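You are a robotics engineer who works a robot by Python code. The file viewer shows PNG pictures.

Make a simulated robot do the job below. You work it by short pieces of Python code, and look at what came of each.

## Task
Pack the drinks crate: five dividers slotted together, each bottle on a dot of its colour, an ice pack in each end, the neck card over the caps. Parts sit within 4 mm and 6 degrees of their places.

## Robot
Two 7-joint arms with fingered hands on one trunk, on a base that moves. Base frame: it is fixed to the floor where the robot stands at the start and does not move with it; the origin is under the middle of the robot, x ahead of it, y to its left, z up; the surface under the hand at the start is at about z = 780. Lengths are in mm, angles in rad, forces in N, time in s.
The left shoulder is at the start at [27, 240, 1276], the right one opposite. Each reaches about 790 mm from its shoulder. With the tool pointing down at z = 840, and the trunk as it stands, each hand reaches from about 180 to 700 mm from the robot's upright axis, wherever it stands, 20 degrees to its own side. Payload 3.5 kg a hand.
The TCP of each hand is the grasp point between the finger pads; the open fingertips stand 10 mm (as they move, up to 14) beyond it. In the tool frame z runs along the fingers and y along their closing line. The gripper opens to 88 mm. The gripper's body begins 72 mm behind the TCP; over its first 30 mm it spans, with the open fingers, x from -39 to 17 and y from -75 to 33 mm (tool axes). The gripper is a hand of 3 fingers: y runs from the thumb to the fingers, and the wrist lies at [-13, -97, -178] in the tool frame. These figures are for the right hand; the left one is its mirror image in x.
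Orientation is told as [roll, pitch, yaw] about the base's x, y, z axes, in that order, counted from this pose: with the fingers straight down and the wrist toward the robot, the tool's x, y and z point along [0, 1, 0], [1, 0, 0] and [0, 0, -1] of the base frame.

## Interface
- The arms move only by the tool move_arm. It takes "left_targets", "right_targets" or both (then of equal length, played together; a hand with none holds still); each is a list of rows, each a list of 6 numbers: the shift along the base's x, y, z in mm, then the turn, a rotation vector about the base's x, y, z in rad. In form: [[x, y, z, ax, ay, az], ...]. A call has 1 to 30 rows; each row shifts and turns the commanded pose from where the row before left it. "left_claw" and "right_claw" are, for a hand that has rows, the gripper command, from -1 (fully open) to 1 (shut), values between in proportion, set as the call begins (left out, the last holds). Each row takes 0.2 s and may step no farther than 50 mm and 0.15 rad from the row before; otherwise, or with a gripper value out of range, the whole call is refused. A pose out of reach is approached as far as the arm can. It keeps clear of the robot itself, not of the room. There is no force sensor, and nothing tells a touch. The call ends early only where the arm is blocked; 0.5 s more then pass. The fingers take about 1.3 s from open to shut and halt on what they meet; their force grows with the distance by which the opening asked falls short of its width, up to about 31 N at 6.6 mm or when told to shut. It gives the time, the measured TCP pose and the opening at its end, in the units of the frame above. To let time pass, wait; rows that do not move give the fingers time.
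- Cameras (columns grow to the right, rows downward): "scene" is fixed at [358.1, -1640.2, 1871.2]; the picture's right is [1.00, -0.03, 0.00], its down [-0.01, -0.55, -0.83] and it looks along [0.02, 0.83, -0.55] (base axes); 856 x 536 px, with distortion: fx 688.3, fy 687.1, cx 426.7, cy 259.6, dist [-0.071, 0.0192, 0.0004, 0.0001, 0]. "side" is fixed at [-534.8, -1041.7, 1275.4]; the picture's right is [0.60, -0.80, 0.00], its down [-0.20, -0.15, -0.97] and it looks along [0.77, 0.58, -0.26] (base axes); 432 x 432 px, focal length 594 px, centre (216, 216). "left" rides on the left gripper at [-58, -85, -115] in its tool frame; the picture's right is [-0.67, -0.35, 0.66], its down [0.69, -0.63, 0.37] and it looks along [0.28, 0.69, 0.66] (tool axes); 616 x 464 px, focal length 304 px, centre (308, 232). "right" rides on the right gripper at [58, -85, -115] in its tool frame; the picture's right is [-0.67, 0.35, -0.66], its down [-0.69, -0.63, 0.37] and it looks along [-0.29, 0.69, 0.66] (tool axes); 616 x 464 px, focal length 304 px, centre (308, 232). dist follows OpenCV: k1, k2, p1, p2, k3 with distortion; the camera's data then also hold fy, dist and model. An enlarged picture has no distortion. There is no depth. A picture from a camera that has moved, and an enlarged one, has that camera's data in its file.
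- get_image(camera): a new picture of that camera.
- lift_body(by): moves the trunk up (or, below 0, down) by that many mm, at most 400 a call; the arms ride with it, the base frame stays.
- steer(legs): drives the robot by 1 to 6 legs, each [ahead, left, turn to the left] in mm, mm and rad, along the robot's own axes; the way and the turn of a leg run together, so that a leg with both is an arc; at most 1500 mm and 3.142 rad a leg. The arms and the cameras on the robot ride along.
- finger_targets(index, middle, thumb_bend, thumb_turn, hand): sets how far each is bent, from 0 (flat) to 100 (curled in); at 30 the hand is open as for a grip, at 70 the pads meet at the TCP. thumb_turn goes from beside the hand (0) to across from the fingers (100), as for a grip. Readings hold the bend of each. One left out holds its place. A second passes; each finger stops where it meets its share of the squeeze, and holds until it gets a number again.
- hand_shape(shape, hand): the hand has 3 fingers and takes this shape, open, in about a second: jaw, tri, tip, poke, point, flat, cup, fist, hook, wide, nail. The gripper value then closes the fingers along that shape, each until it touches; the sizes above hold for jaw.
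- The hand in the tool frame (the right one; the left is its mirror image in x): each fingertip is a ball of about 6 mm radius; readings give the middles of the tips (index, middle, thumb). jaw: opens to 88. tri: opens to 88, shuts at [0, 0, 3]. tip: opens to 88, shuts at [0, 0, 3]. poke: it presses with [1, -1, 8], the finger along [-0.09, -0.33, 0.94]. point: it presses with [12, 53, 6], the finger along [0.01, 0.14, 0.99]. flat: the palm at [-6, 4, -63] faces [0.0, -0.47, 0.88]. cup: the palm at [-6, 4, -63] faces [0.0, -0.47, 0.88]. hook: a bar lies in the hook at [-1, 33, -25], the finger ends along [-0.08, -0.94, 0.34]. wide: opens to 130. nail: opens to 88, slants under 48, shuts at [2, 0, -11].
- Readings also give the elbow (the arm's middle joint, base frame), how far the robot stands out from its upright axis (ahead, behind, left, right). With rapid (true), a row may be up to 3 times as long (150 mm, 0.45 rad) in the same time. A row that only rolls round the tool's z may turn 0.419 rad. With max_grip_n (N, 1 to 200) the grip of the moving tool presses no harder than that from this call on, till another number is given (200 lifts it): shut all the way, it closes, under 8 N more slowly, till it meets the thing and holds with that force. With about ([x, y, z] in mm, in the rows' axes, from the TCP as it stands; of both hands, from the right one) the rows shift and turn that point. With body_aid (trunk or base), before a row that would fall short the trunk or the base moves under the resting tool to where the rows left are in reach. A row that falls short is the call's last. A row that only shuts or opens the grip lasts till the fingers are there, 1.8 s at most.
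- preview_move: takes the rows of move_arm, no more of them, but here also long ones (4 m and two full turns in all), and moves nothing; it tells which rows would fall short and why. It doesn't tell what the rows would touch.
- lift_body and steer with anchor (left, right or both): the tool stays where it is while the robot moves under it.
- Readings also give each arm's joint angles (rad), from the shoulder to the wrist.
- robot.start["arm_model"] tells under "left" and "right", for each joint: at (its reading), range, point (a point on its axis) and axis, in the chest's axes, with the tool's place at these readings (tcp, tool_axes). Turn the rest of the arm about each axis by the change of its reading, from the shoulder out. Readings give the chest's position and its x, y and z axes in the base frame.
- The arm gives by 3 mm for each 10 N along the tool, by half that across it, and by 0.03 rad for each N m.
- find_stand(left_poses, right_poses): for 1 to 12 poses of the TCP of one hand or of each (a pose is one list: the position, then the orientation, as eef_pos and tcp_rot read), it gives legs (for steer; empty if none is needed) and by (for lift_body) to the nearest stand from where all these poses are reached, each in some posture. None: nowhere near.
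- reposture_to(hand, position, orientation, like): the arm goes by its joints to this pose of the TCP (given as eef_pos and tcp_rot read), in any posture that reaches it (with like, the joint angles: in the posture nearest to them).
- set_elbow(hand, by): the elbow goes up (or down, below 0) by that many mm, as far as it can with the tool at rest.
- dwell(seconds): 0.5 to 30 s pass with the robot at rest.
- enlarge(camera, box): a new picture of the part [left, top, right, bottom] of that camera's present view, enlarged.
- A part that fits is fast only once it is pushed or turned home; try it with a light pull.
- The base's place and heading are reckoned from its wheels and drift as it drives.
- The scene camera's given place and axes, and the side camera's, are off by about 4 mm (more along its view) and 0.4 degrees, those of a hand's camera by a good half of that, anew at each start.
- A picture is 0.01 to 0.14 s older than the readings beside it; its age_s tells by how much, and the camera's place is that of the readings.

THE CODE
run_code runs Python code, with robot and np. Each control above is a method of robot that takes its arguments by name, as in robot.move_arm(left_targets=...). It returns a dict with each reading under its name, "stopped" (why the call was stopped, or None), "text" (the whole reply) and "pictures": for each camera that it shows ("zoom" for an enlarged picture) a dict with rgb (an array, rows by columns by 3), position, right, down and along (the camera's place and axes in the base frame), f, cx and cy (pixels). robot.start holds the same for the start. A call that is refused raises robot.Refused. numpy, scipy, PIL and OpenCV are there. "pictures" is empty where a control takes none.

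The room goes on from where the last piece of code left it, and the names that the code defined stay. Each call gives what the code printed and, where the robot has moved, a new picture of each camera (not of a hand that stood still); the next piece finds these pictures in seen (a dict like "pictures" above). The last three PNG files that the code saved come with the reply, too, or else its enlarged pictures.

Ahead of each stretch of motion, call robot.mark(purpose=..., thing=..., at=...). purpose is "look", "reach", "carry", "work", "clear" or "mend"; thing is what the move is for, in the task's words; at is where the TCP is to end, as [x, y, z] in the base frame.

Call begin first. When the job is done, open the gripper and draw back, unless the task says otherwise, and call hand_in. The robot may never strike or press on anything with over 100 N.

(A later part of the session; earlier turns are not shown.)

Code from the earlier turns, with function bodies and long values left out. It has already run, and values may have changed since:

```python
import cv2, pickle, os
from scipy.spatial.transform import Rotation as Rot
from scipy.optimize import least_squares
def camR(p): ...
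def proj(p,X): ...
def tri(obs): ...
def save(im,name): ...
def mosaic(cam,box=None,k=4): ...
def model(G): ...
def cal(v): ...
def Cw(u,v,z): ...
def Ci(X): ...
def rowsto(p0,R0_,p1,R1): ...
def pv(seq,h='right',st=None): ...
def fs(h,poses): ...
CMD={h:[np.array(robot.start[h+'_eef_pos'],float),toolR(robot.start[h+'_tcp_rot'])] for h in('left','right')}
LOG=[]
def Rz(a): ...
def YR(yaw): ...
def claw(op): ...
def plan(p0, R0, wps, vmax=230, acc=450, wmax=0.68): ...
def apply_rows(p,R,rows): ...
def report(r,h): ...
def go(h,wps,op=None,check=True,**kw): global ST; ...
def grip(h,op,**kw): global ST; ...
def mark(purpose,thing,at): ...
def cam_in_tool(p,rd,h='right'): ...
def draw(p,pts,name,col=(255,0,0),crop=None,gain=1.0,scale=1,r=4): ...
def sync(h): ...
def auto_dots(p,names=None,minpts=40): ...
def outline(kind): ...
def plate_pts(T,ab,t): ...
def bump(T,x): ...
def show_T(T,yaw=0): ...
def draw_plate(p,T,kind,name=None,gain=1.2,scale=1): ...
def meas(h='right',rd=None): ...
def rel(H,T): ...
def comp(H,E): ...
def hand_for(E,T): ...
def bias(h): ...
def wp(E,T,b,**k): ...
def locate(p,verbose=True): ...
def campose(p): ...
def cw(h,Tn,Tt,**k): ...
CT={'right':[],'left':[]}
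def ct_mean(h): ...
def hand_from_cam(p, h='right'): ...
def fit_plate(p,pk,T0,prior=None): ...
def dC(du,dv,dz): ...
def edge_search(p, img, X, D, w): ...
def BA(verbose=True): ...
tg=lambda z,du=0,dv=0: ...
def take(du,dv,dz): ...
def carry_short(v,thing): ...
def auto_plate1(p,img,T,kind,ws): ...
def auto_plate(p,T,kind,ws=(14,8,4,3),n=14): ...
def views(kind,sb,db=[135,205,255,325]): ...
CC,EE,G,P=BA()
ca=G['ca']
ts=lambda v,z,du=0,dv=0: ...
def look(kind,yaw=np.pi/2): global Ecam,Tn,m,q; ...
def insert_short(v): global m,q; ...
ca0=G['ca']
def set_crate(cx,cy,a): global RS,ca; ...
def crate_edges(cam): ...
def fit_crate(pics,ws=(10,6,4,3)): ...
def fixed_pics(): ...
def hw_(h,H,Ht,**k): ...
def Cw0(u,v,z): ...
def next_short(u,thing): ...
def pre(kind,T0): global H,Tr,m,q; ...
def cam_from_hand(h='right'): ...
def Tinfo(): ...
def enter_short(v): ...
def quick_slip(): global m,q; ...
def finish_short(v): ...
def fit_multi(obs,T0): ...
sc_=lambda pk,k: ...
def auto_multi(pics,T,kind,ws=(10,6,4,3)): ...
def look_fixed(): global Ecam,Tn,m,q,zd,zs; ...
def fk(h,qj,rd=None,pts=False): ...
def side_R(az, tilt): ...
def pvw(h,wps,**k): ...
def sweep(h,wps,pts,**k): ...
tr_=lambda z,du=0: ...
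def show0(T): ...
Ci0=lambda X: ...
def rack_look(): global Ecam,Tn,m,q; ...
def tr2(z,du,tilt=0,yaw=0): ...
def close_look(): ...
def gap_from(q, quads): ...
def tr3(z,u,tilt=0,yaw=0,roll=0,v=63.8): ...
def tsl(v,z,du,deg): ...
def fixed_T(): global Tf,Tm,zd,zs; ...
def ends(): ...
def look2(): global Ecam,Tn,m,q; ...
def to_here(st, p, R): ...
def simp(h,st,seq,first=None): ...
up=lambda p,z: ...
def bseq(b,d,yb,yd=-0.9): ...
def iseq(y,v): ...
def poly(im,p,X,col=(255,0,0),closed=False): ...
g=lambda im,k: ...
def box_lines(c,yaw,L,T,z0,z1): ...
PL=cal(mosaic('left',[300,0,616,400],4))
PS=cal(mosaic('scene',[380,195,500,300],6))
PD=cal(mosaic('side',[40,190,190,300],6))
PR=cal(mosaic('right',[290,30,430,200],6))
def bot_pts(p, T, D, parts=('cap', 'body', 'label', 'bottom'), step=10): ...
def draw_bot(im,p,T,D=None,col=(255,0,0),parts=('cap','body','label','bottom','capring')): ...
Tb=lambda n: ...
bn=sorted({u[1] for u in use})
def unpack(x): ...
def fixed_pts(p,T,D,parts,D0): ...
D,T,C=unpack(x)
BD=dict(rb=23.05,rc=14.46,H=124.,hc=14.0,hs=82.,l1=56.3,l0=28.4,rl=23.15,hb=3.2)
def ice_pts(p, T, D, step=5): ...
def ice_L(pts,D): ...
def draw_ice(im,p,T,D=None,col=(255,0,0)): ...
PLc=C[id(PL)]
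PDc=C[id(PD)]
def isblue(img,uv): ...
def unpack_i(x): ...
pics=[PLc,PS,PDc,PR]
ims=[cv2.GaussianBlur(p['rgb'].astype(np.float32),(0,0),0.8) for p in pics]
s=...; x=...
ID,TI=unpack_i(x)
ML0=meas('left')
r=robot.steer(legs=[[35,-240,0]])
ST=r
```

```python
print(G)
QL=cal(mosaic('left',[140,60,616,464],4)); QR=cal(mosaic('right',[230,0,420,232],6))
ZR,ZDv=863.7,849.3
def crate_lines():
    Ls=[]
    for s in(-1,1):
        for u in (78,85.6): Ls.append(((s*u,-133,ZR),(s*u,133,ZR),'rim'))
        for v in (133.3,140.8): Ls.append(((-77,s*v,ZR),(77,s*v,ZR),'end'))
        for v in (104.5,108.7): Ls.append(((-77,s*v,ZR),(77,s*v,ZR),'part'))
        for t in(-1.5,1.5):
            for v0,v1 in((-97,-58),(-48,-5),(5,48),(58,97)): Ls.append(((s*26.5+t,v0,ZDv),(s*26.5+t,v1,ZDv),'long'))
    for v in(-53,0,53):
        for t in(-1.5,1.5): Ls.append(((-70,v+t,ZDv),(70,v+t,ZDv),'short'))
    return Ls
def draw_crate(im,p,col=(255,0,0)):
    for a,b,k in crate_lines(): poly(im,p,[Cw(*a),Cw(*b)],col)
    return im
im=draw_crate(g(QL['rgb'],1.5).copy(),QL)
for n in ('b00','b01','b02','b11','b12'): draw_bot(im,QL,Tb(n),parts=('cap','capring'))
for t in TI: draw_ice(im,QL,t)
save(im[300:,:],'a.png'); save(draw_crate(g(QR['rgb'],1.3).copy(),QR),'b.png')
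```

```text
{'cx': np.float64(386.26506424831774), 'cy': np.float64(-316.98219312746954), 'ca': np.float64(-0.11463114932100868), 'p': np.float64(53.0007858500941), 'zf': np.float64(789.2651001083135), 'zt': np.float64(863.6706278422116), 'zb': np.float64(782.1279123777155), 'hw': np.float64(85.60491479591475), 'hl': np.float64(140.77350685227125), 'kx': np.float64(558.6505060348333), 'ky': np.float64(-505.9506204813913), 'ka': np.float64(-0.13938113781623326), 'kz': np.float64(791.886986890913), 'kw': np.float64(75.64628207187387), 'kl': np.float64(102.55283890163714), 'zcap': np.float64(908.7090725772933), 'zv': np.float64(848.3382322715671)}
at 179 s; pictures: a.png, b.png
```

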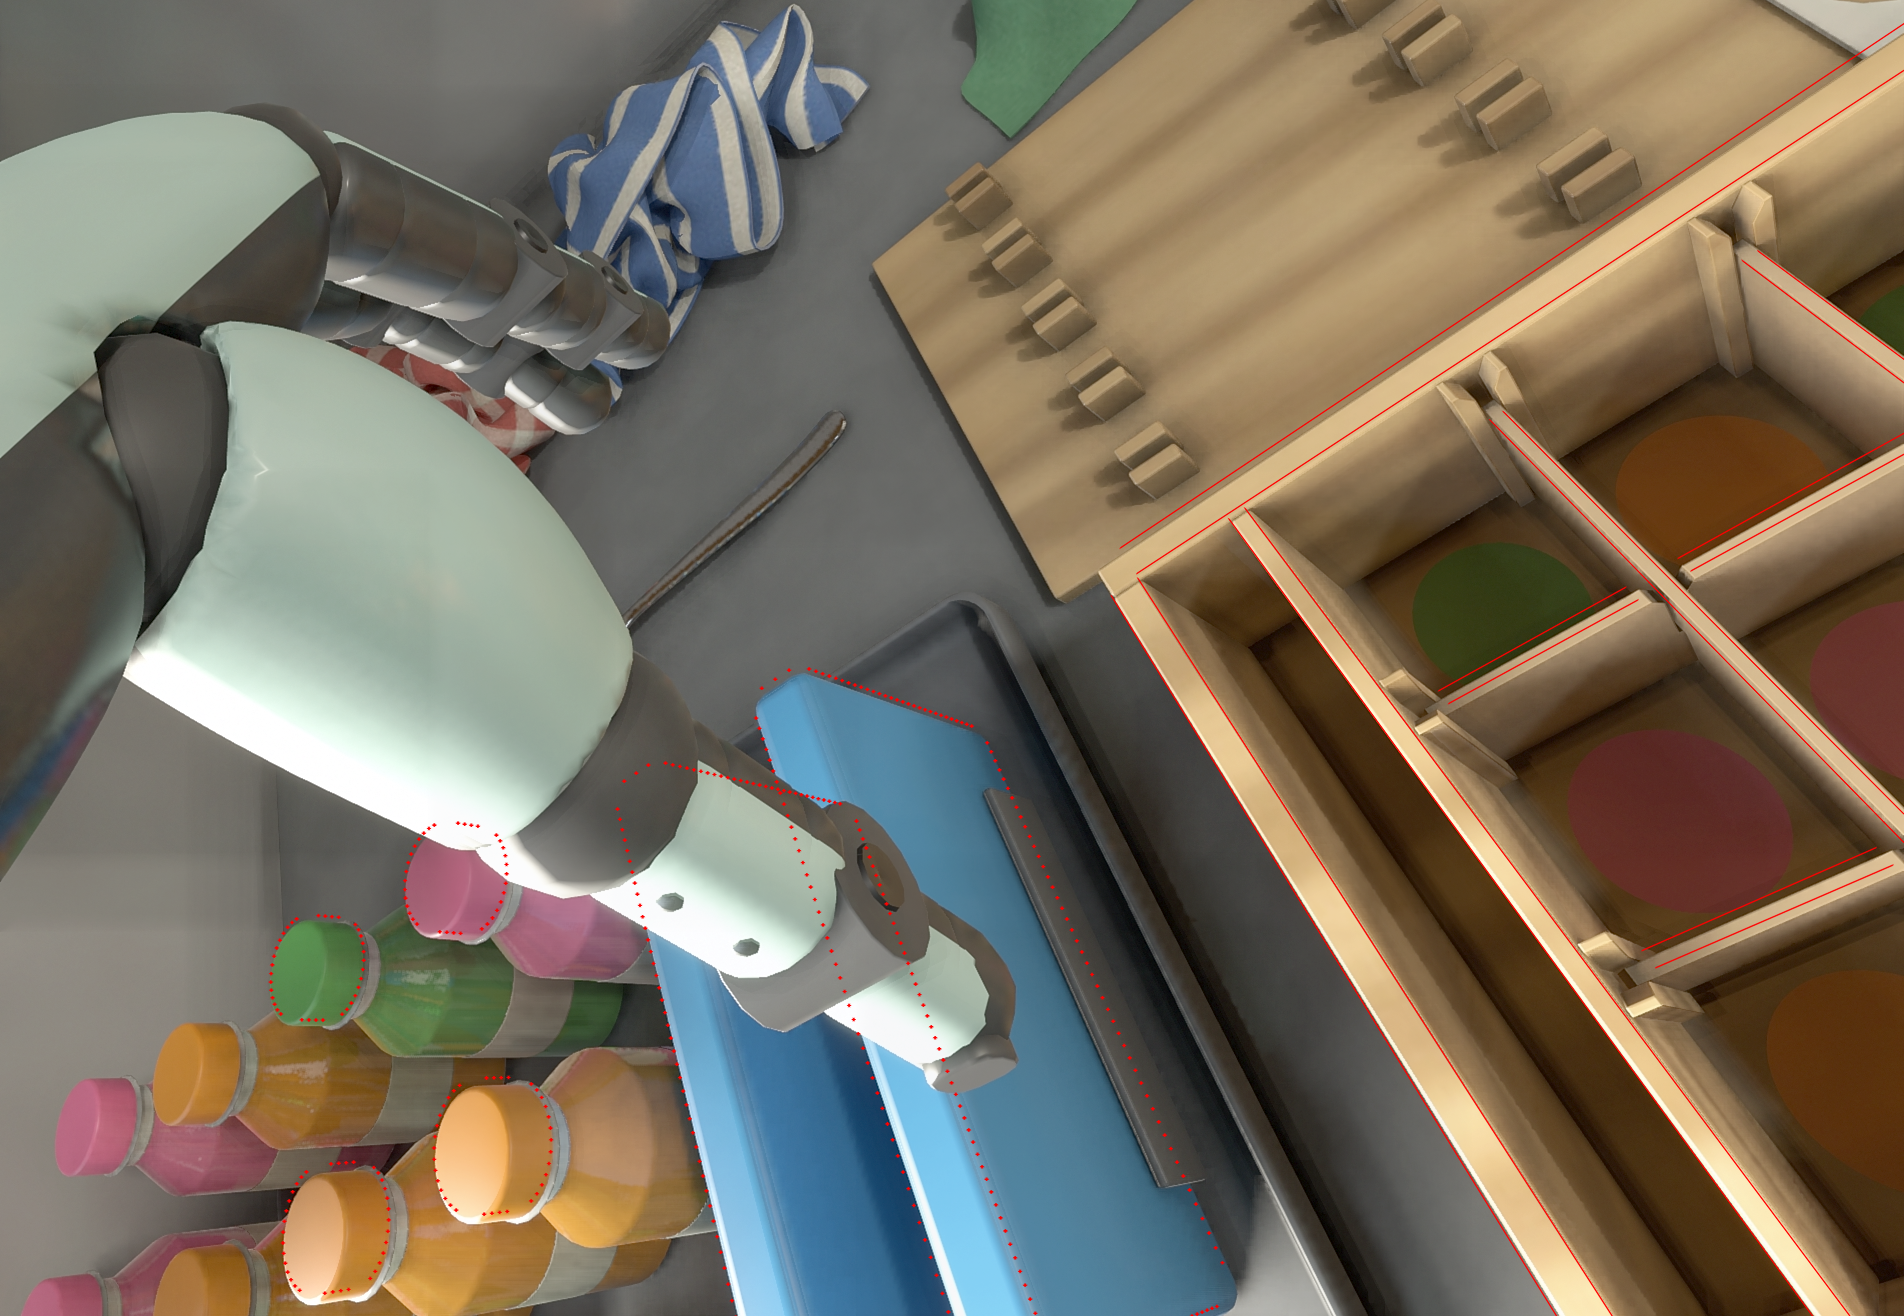

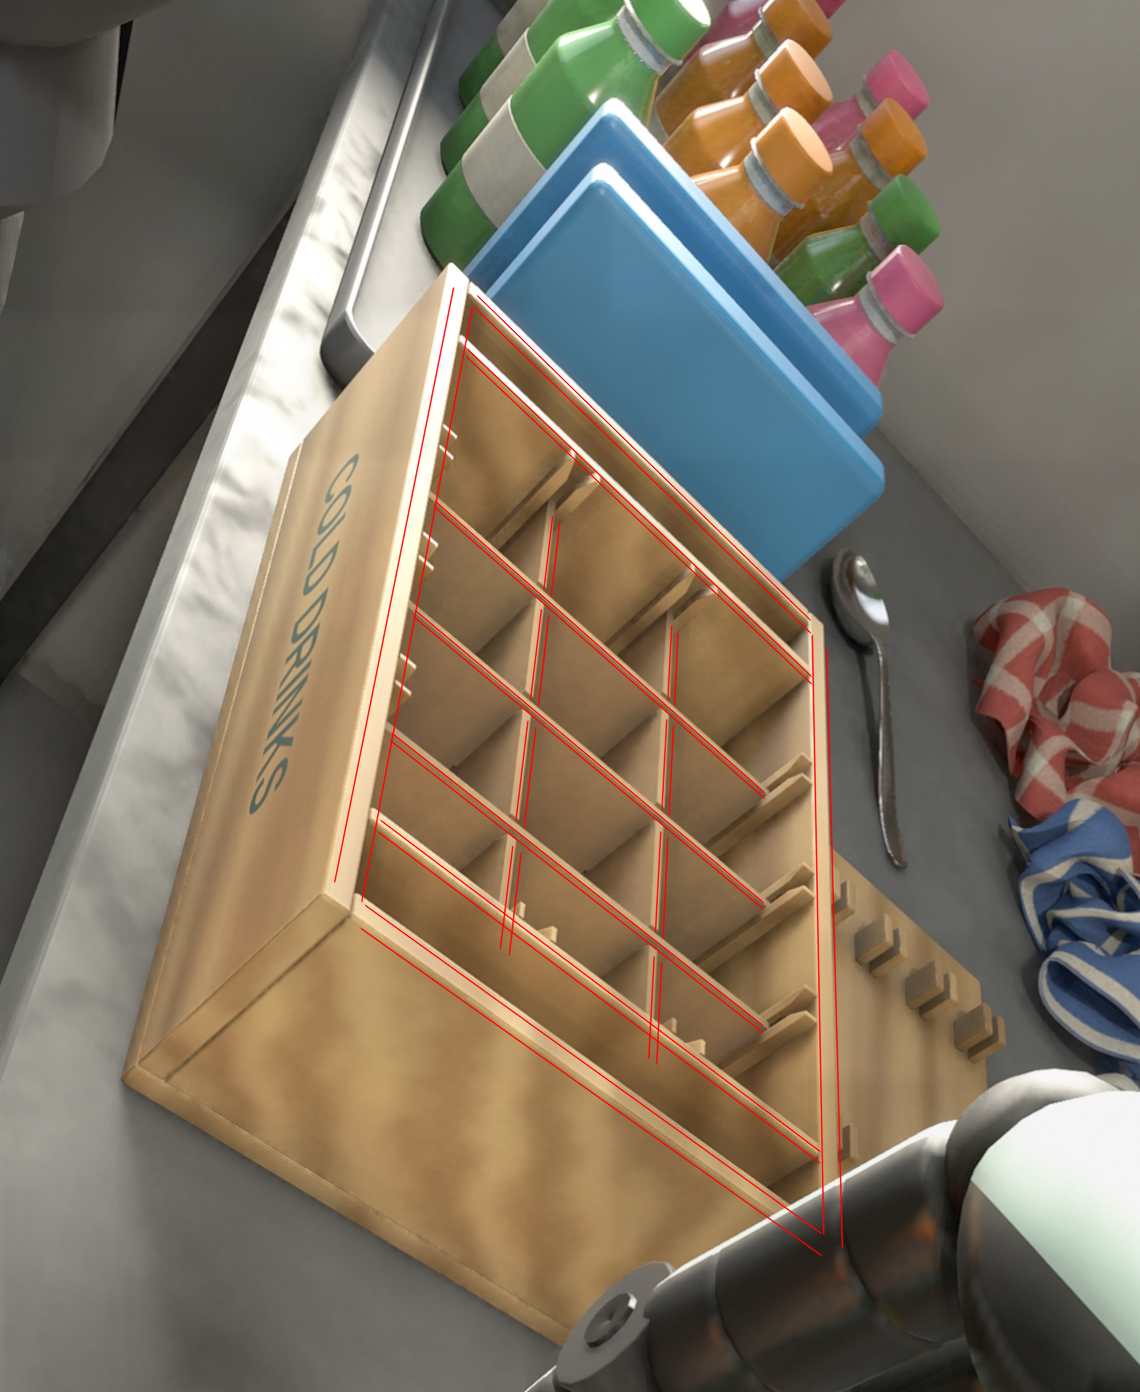

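```python
CS=dict(ui=78.,uo=85.6,vi=133.3,vo=140.8,p0=104.5,p1=108.7,zp=863.2,zd=849.3,ze=863.7,L=[0,0],S=[0,0,0])
def strip_pts(cs=None,step=4):
    cs=cs or CS; C=[];N=[];HW=[];K=[]
    def add(a,b,n,hw,k):
        a=np.array(a,float);b=np.array(b,float)
        for t in np.linspace(0,1,max(2,int(np.linalg.norm(b-a)/step))): C.append(a+t*(b-a)); N.append(n); HW.append(hw); K.append(k)
    for i,s in enumerate((-1,1)):
        u=s*(cs['ui']+cs['uo'])/2; add((u,-130,ZR),(u,130,ZR),(1,0,0),(cs['uo']-cs['ui'])/2,'rim')
        v=s*(cs['vi']+cs['vo'])/2; add((-74,v,cs['ze']),(74,v,cs['ze']),(0,1,0),(cs['vo']-cs['vi'])/2,'end')
        v=s*(cs['p0']+cs['p1'])/2; add((-74,v,cs['zp']),(74,v,cs['zp']),(0,1,0),(cs['p1']-cs['p0'])/2,'part')
        u=s*26.5+cs['L'][i]
        for v0,v1 in((-96,-59),(-47,-6),(6,47),(59,96)): add((u,v0,cs['zd']),(u,v1,cs['zd']),(1,0,0),1.5,'long')
    for i,v in enumerate((-53,0,53)): add((-70,v+cs['S'][i],cs['zd']),(70,v+cs['S'][i],cs['zd']),(0,1,0),1.5,'short')
    return np.array(C),np.array(N,float),np.array(HW),np.array(K)
CW=lambda L:Cw(L[...,0],L[...,1],L[...,2])
def samp(img,uv):
    uv=np.asarray(uv,np.float32); sh=uv.shape[:-1]; uv=uv.reshape(-1,2)
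    out=np.concatenate([cv2.remap(img,uv[None,i:i+30000,0],uv[None,i:i+30000,1],cv2.INTER_LINEAR)[0] for i in range(0,len(uv),30000)]); return out.reshape(sh+out.shape[1:])
def inpic(p,uv,b=6): return (uv[...,0]>b)&(uv[...,1]>b)&(uv[...,0]<p['rgb'].shape[1]-b)&(uv[...,1]<p['rgb'].shape[0]-b)
def wood(c): return (c[...,0]>c[...,1]-2)&(c[...,1]>0.68*c[...,0])&(c[...,2]<0.97*c[...,1])&(c[...,2]>0.33*c[...,0])
def move_cam(p,x,c=None):
    # the camera shifted by x[:3] (base axes) and turned by x[3:] about c (default: about itself)
    R=Rot.from_rotvec(x[3:]).as_matrix(); q=dict(p); c=p['position'] if c is None else c
    q['position']=c+R@(p['position']-c)+x[:3]; q['right'],q['down'],q['along']=camR(p)@R.T; return q
def crate_obs(p,img,w,cs=None,mask=None):
    C,N,HW,K=strip_pts(cs); idx=np.r_[np.arange(len(C)),np.arange(len(C))]; sg=np.r_[np.ones(len(C)),-np.ones(len(C))]
    L=C[idx]+N[idx]*(HW[idx]*sg)[:,None]; D=np.cross(N[idx],[0,0,1])@Rz(ca).T
    vis=((CW(L)-p['position'])@camR(p)[2]>30)&inpic(p,proj(p,CW(L)))
    if mask is not None: vis&=~mask(CW(L))
    idx,sg,L,D=idx[vis],sg[vis],L[vis],D[vis]
    uv,n,ok=edge_search(p,img,CW(L),D,w); ins=proj(p,CW(L-N[idx]*sg[:,None])); s=np.sign(((ins-proj(p,CW(L)))*n).sum(1))[:,None]
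    a=samp(img,uv+2*s*n); b=samp(img,uv-2*s*n); ok&=wood(a)&(a.sum(1)>b.sum(1)+15)
    return idx[ok],sg[ok],uv[ok],n[ok]
def crate_res(p,o,cs=None):
    idx,sg,uv,n=o; C,N,HW,K=strip_pts(cs) if cs else SP; X=CW(C[idx]+N[idx]*(HW[idx]*sg)[:,None])
    return ((proj(p,X)-uv)*n).sum(1)*np.linalg.norm(X-p['position'],axis=1)/p['f']/0.25
SP=strip_pts()
def reg_crate(p,rng=3.,sig=(1.5,1.5,1.2,.003,.003,.003),mask=None,verbose=True):
    img=cv2.GaussianBlur(p['rgb'].astype(np.float32),(0,0),0.8); gr=img.mean(2); C,N,HW,K=SP
    vis=((CW(C)-p['position'])@camR(p)[2]>30)&inpic(p,proj(p,CW(C)),20)
    if mask is not None: vis&=~mask(CW(C))
    Xc,Xa,Xb=CW(C[vis]),CW((C+N*(HW+0.9)[:,None])[vis]),CW((C-N*(HW+0.9)[:,None])[vis]); best=(-1,)
    for dx in np.arange(-rng,rng+.1,.5):
        for dy in np.arange(-rng,rng+.1,.5):
            d=np.array([dx,dy,0]); c=samp(gr,proj(p,Xc-d)); sc=np.clip(c-np.maximum(samp(gr,proj(p,Xa-d)),samp(gr,proj(p,Xb-d))),0,30).sum()
            if sc>best[0]: best=(sc,d)
    x=np.r_[best[1],0,0,0]; pm=p['f']/np.median(np.linalg.norm(Xc-p['position'],axis=1))
    for w in (1.3,0.9,0.7):
        o=crate_obs(move_cam(p,x),img,max(2.5,w*pm),mask=mask)
        s=least_squares(lambda x:np.r_[crate_res(move_cam(p,x),o)*0.5,x/np.array(sig)],x,x_scale=[1,1,1,.003,.003,.003],loss='cauchy',f_scale=0.7); x=s.x
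    q=move_cam(p,x); r=crate_res(q,o)
    if verbose: print('reg: shift',x[:3].round(2),'mrad',(1000*x[3:]).round(1),'inl',(np.abs(r)<1.5).sum(),'of',len(r))
    return q,o
big=(6,6,1.2,.003,.003,.006)
QL2,oL=reg_crate(QL,6,big); QR2,oR=reg_crate(QR,6,big)
ZS=cal(mosaic('scene',[360,255,503,375],6)); ZS2,oS=reg_crate(ZS,1.5,(1,1,1,1e-4,1e-4,1e-4))
def draw_strips(im,p,col=(255,0,0)):
    C,N,HW,K=SP
    for s in(-1,1):
        for u in proj(p,CW(C+N*(s*HW)[:,None])): cv2.circle(im,(int(u[0]*16),int(u[1]*16)),16,col,-1,cv2.LINE_AA,4)
    return im
im=draw_strips(g(QL2['rgb'],1.3).copy(),QL2)
for n in ('b00','b01','b02','b11','b12'): draw_bot(im,QL2,Tb(n),parts=('cap','capring'))
for t in TI: draw_ice(im,QL2,t)
save(im[300:,:],'a.png'); save(draw_strips(g(QR2['rgb'],1.1).copy(),QR2),'b.png')
for Q,Q2 in ((QL,QL2),(QR,QR2)):
    for X in (Cw(0,0,850),np.array([450,100,900.])): print(comp(campose(Q2),rel(campose(Q),[X,np.eye(3)]))[0]-X)
```

```text
reg: shift [-5.41 -0.05 -1.81] mrad [  0.7 -23.9   0.9] inl 282 of 327
reg: shift [ 2.4   0.33 -1.98] mrad [-0.4 -0.9 -2.7] inl 620 of 865
reg: shift [ 0.3  -3.29 -7.04] mrad [4.6 0.  0. ] inl 628 of 809
[ 1.6   0.19 -0.83]
[-0.01  0.22  0.95]
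[ 3.77 -0.52 -1.92]
[ 4.87 -0.67 -2.04]
at 179 s; pictures: a.png, b.png
```

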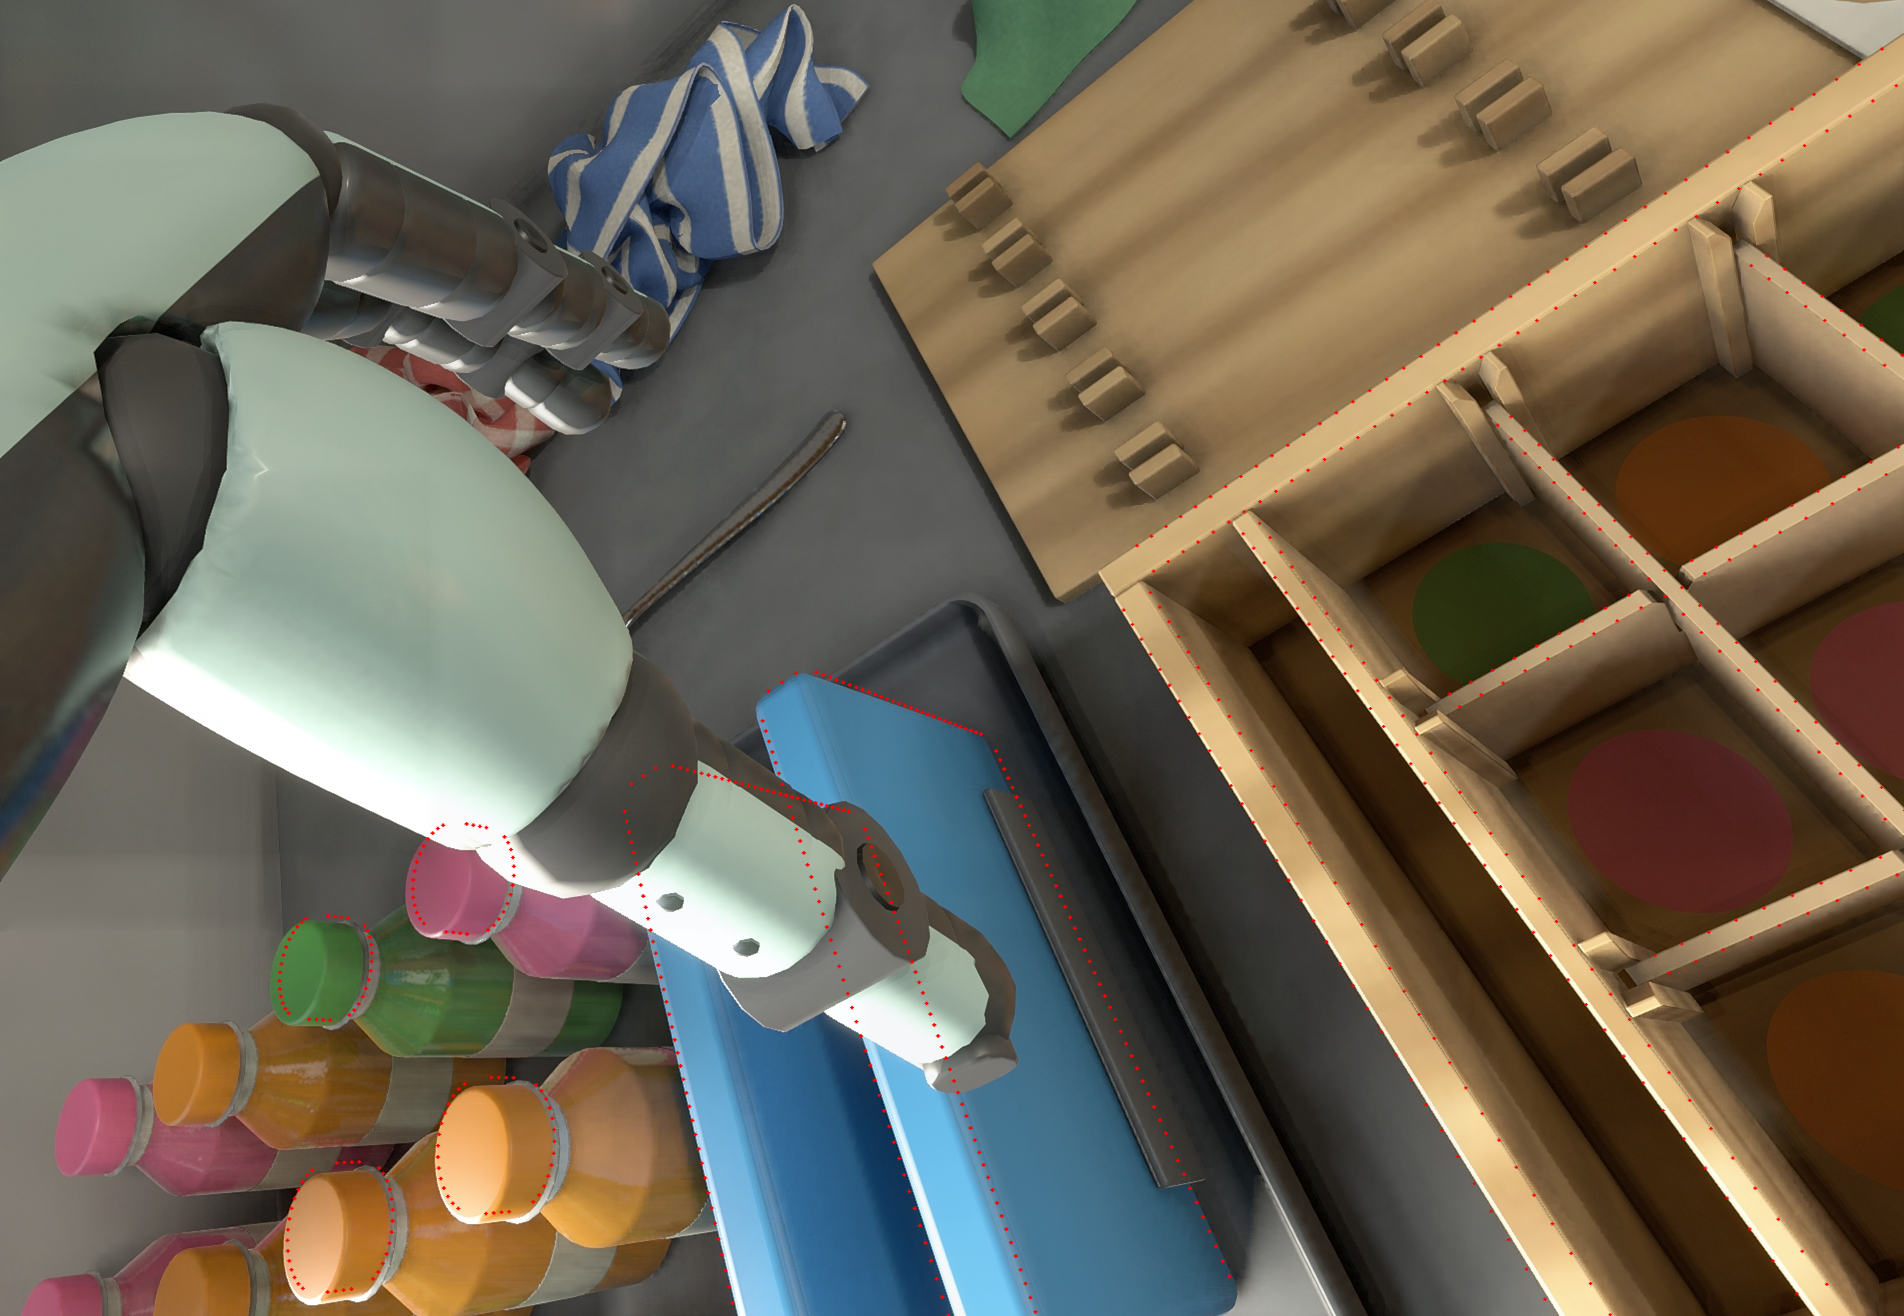

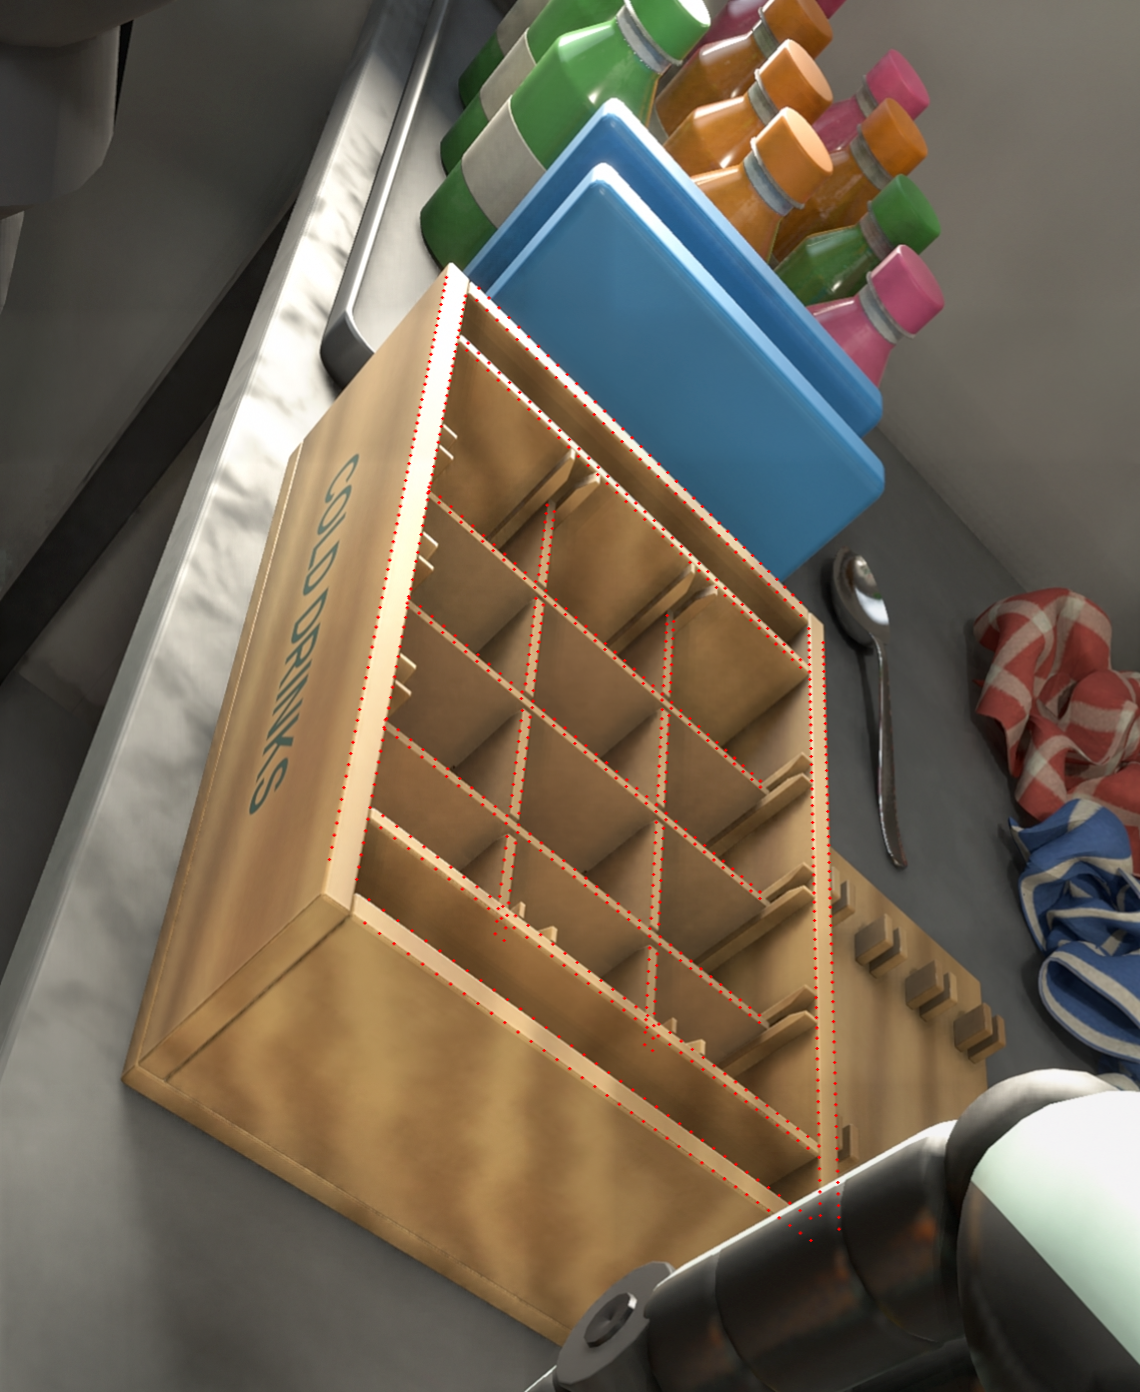

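```python
rob=lambda r,c=1.0:np.sign(r)*c*np.sqrt(np.log1p((r/c)**2))
def strip_pts(cs=None,step=4):
    cs=cs or CS; C=[];N=[];HW=[];K=[]
    def add(a,b,n,hw,k):
        a=np.array(a,float);b=np.array(b,float); t=np.linspace(0,1,max(2,int(round(np.linalg.norm(b-a),3)/step)))[:,None]
        C.append(a+t*(b-a)); N.append(np.tile(n,(len(t),1))); HW.append(np.full(len(t),hw)); K.extend([k]*len(t))
    for i,s in enumerate((-1,1)):
        u=s*(cs['ui']+cs['uo'])/2; add((u,-130,ZR),(u,130,ZR),(1,0,0),(cs['uo']-cs['ui'])/2,'rim')
        v=s*(cs['vi']+cs['vo'])/2; add((-74,v,cs['ze']),(74,v,cs['ze']),(0,1,0),(cs['vo']-cs['vi'])/2,'end')
        v=s*(cs['p0']+cs['p1'])/2; add((-74,v,cs['zp']),(74,v,cs['zp']),(0,1,0),(cs['p1']-cs['p0'])/2,'part')
        u=s*26.5+cs['L'][i]
        for v0,v1 in((-96,-59),(-47,-6),(6,47),(59,96)): add((u,v0,cs['zd']),(u,v1,cs['zd']),(1,0,0),1.5,'long')
    for i,v in enumerate((-53,0,53)): add((-70,v+cs['S'][i],cs['zd']),(70,v+cs['S'][i],cs['zd']),(0,1,0),1.5,'short')
    return np.vstack(C),np.vstack(N).astype(float),np.concatenate(HW),np.array(K)
SP=strip_pts()
ck=['ui','uo','vi','vo','p0','p1','zp','zd']; c0=np.array([CS[k] for k in ck]); pics=[QL,QR,ZS]; ims=[cv2.GaussianBlur(p['rgb'].astype(np.float32),(0,0),0.8) for p in pics]
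def unp(x):
    cs=dict(CS); cs.update(zip(ck,c0+x[:8])); cs['L']=list(x[8:10]); cs['S']=list(x[10:13])
    return cs,[move_cam(QL,x[13:19]),move_cam(QR,x[19:25]),move_cam(ZS,np.r_[x[25:28],0,0,0])]
x=np.zeros(28); x[13]=2.2; x[19]=3.5
sig=np.r_[[.4]*6,.6,.4,[.5]*5,5,5,1.2,.003,.003,.006,5,5,1.2,.003,.003,.006,.4,.4,.4]
for w in (2,1.3,.9,.7):
    cs,qs=unp(x); ob=[crate_obs(p,im,max(2.5,w*p['f']/np.linalg.norm(Cw(0,0,860)-p['position'])),cs) for p,im in zip(qs,ims)]
    bo=[]
    for n in ('b01','b11','b12','b22','b32'):
        L,Dd,K=bot_pts(qs[0],Tb(n),BD,('cap','capring')); X=Tb(n)[0]+L; uv,nn,ok=edge_search(qs[0],ims[0],X,Dd,max(3,w*3.5)); bo.append((X[ok],uv[ok],nn[ok]))
    L,Dd,N=ice_L(ice_pts(qs[0],TI[1],ID),ID); X=TI[1][0]+L@TI[1][1].T; uv,nn,ok=edge_search(qs[0],ims[0],X,Dd@TI[1][1].T,max(3,w*3.5)); bo.append((X[ok],uv[ok],nn[ok]))
    def f(x):
        cs,qs=unp(x)
        return np.concatenate([rob(crate_res(p,o,cs))*0.4 for p,o in zip(qs,ob)]+[rob(((proj(qs[0],X)-uv)*n).sum(1)*np.linalg.norm(X-qs[0]['position'],axis=1)/qs[0]['f']/0.3)*0.4 for X,uv,n in bo]+[x/sig])
    s=least_squares(f,x,x_scale=sig); x=s.x
cs,qs=unp(x); print({k:np.round(v,2) for k,v in cs.items()}); print(x[13:16],1000*x[16:19],x[19:22],1000*x[22:25],x[25:])
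print([((np.abs(crate_res(p,o,cs))<1.2).sum(),len(o[0])) for p,o in zip(qs,ob)])
for Q,Q2 in ((QL,qs[0]),(QR,qs[1])):
    for X in (Cw(0,0,850),np.array([450,100,900.]),Q['position']): print(comp(campose(Q2),rel(campose(Q),[X,np.eye(3)]))[0]-X)
CS=cs; SP=strip_pts()
im=draw_strips(g(QL['rgb'],1.3).copy(),qs[0])
for n in ('b00','b01','b02','b11','b12','b22','b32'): draw_bot(im,qs[0],Tb(n),parts=('cap','capring'))
for t in TI: draw_ice(im,qs[0],t)
save(im[300:,:],'a.png')
```

```text
{'ui': np.float64(78.11), 'uo': np.float64(85.64), 'vi': np.float64(133.81), 'vo': np.float64(140.72), 'p0': np.float64(104.81), 'p1': np.float64(108.84), 'zp': np.float64(863.7), 'zd': np.float64(849.0), 'ze': np.float64(863.7), 'L': array([0.29, 0.18]), 'S': array([ 0.26, -0.56, -0.59])}
[1.67 1.09 0.78] [-3.54  0.53 -1.95] [ 2.21 -0.26 -1.44] [-0.51 -0.25 -2.72] [ 0.3  -0.15 -0.24]
[(np.int64(330), 336), (np.int64(835), 868), (np.int64(771), 812)]
[ 1.36 -0.02  1.05]
[ 2.2   0.03 -0.45]
[1.67 1.09 0.78]
[ 3.41 -1.12 -1.58]
[ 4.54 -1.27 -1.77]
[ 2.21 -0.26 -1.44]
at 179 s; pictures: a.png
```

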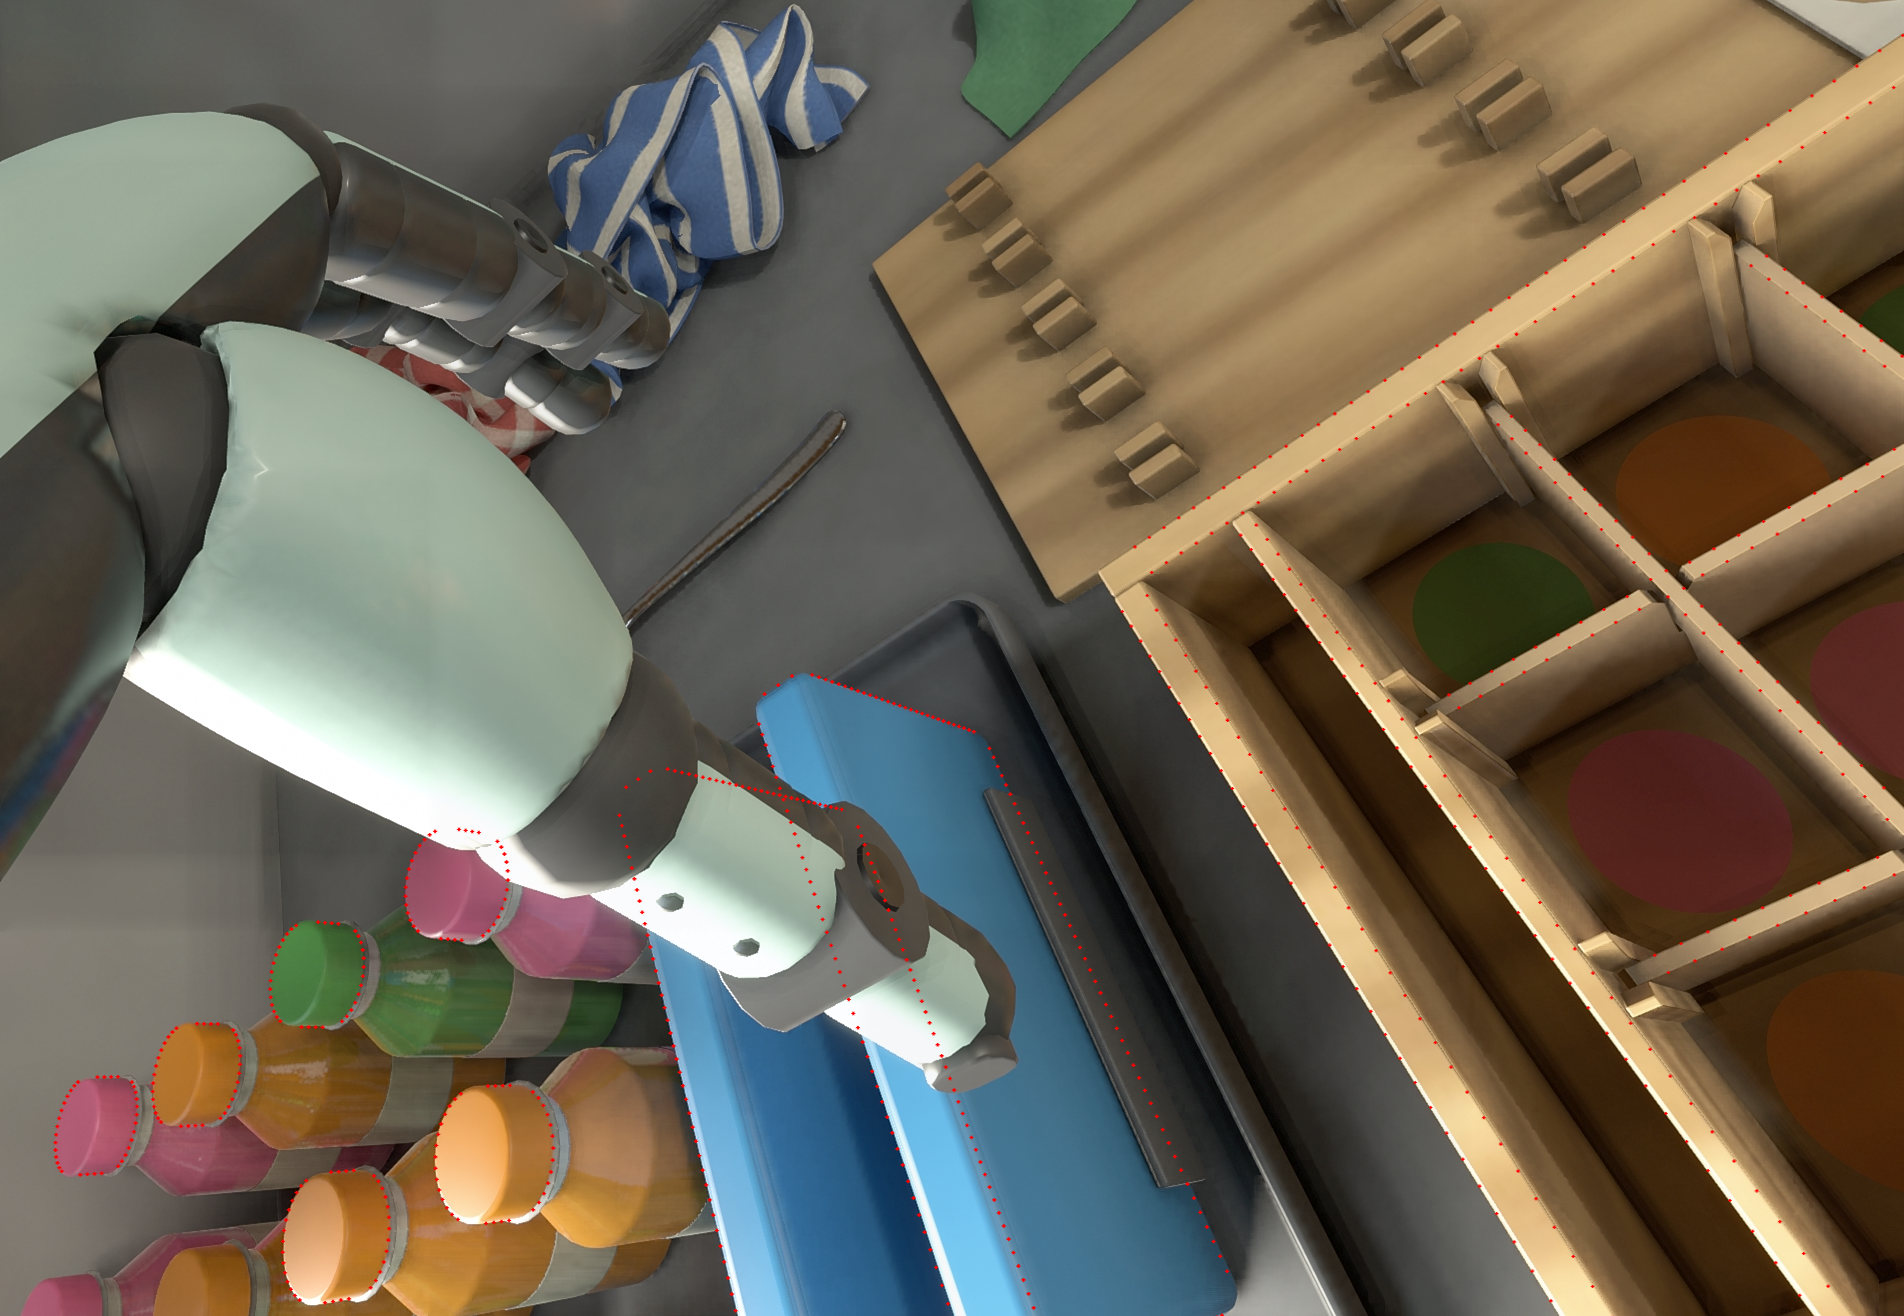

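```python
print('right cam in tool',ct_mean('right')[0],len(CT['right']))
def nominal_cam(h):
    s=1 if h=='right' else -1
    p=dict(position=np.array([58*s,-85,-115.]),right=np.array([-0.67,0.35*s,-0.66*s]),down=np.array([-0.69*s,-0.63,0.37]),along=np.array([-0.285*s,0.69,0.66])); return campose(p)
print(Rot.from_matrix(nominal_cam('right')[1].T@ct_mean('right')[1]).as_rotvec()*1000)
CT['left'].append(rel(meas('left'),campose(mosaic('left',[200,150,354,266],4)))); print(CT['left'][-1][0])
mir=np.diag([-1,1,1.]); er=ct_mean('right'); el=[mir@er[0],mir@er[1]@mir]; print(el[0],Rot.from_matrix(el[1].T@ct_mean('left')[1]).as_rotvec()*1000)
DR=np.array([2.0,0.3,0,0,0,-0.002]); DC=np.array([400,-250,900.])
def calh(p): return move_cam(cal(p),DR,DC)
print(hand_from_cam(qs[0],'left'),meas('left'))
```

```text
right cam in tool [  58.43  -86.19 -115.98] 11
[-0.08 -0.04  1.57]
[ -59.46  -85.29 -112.95]
[ -58.43  -86.19 -115.98] [0.54 0.6  1.12]
[array([ 433.77, -177.17, 1030.45]), array([[-0.,  1., -0.],
       [ 1.,  0., -0.],
       [-0., -0., -1.]])] [array([ 432.4, -177.7, 1030.6]), array([[-0.01,  1.  , -0.  ],
       [ 1.  ,  0.01,  0.  ],
       [ 0.  , -0.  , -1.  ]])]
at 179 s; pictures: 1206_zoom.png, 1207_zoom.png, 1208_zoom.png
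```

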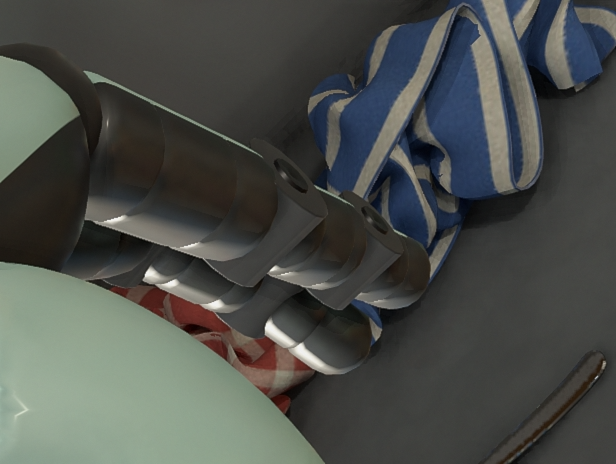

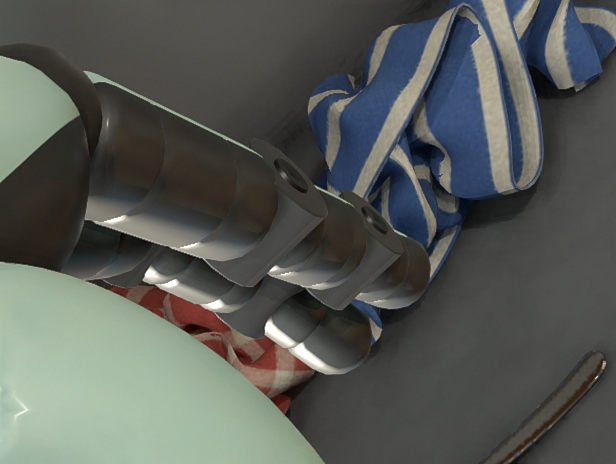

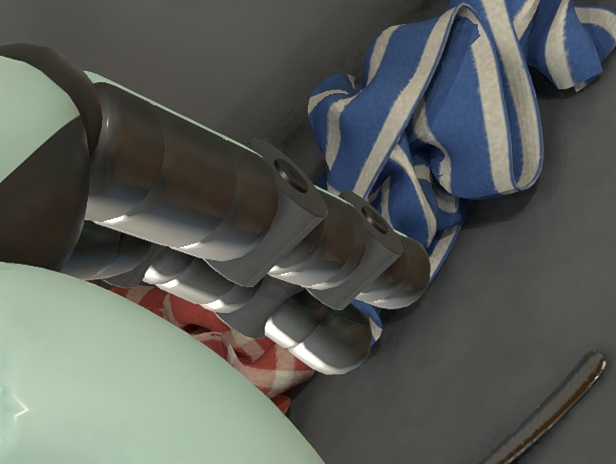

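```python
CT['left']=[[np.array([-58.9,-85.4,-114.6]),ct_mean('left')[1]]]
CMD['left']=[np.array([434.0,-177.3,1030.5]),YR(0.004)]
CMD['right']=[np.array([211.8,-685.3,986.2])+[2,0.3,0]-np.array([-0.8,3.5,2.0]),YR(1.105)]
BL=np.zeros(3); CAPT=np.array([2.0,0.6]); ZG=903.5
def grasp_p(b,R,z=ZG,dz=0):
    # TCP so that the cap's axis passes through the pinch
    return np.array([P[b][0],P[b][1],z-3+dz])-R@np.array([CAPT[0],CAPT[1],3.0])
R=YR(-0.5)
mark('reach','pink bottle',grasp_p('b02',R))
go('left',[dict(p=grasp_p('b02',R,dz=75),R=R,r=45),dict(p=grasp_p('b02',R,dz=26),v=110)],op=46,max_grip_n=20)
def fit_bot(pics,T0,parts=('cap','body','label','bottom','capring'),ws=(2.5,1.5,1.0,0.7),sig=(3,3,3,.05,.05),piv=117,masks=None):
    imgs=[cv2.GaussianBlur(p['rgb'].astype(np.float32),(0,0),0.8) for p in pics]; x=np.zeros(5)
    def TT(x):
        Rr=Rot.from_rotvec([x[3],x[4],0]).as_matrix(); c=T0[0]+piv*T0[1][:,2]; return [c+Rr@(T0[0]-c)+x[:3],Rr@T0[1]]
    for w in ws:
        T=TT(x); ob=[]
        for i,(p,img) in enumerate(zip(pics,imgs)):
            L,Dd,K=bot_pts(p,T,BD,parts,6); X=T[0]+L@T[1].T; mm=np.linalg.norm(T[0]+60*T[1][:,2]-p['position'])/p['f']
            uv,n,ok=edge_search(p,img,X,Dd@T[1].T,max(2.5,w/mm))
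            if masks and masks[i] is not None: ok&=~masks[i](X)
            ob.append((p,L[ok],uv[ok],n[ok],mm))
        def res(x):
            T=TT(x); return np.concatenate([((proj(p,T[0]+L@T[1].T)-uv)*n).sum(1)*mm/0.2 for p,L,uv,n,mm in ob])
        s=least_squares(lambda x:np.r_[0.5*rob(res(x),max(1,w)),x/np.array(sig)],x,x_scale=[1,1,1,.01,.01]); x=s.x
    r=res(x); return TT(x),int((np.abs(r)<1.3).sum()),len(r)
m=mosaic('left',[230,150,616,464],3); q=calh(m); H=hand_from_cam(q,'left')
T,n1,n2=fit_bot([q],Tb('b02'),sig=(3,3,1,.005,.005)); print(T[0]-Tb('b02')[0],n1,n2,'hand-cmd',H[0]-CMD['left'][0],'cap in tool',rel(H,[T[0]+[0,0,117],np.eye(3)])[0])
save(draw_bot(g(q['rgb'],1.3).copy(),q,T),'a.png'); print(ST['left_elbow'],ST['left_joint angles'],ST['left_fingertips'])
```

```text
left t 182.0 stopped None pos [516.1   3.2 928.2] crate [ 92.36 332.93 928.2 ] err [-2.99 -0.42 -1.3 ] rot err mrad [-0.88  0.48  1.  ] open 45.6
[1.99 0.16 0.07] 150 174 hand-cmd [-0.25 -0.96 -0.71] cap in tool [ 4.14  2.07 26.98]
[168.4, 135.0, 1034.5] [0.316, 0.536, -0.154, 1.752, 1.157, -1.517, 0.278] [[-5.3, 29.6, 4.4], [9.0, 28.6, 3.5], [-0.4, -29.7, 2.7]]
at 182 s; pictures: scene, left, side, a.png
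```

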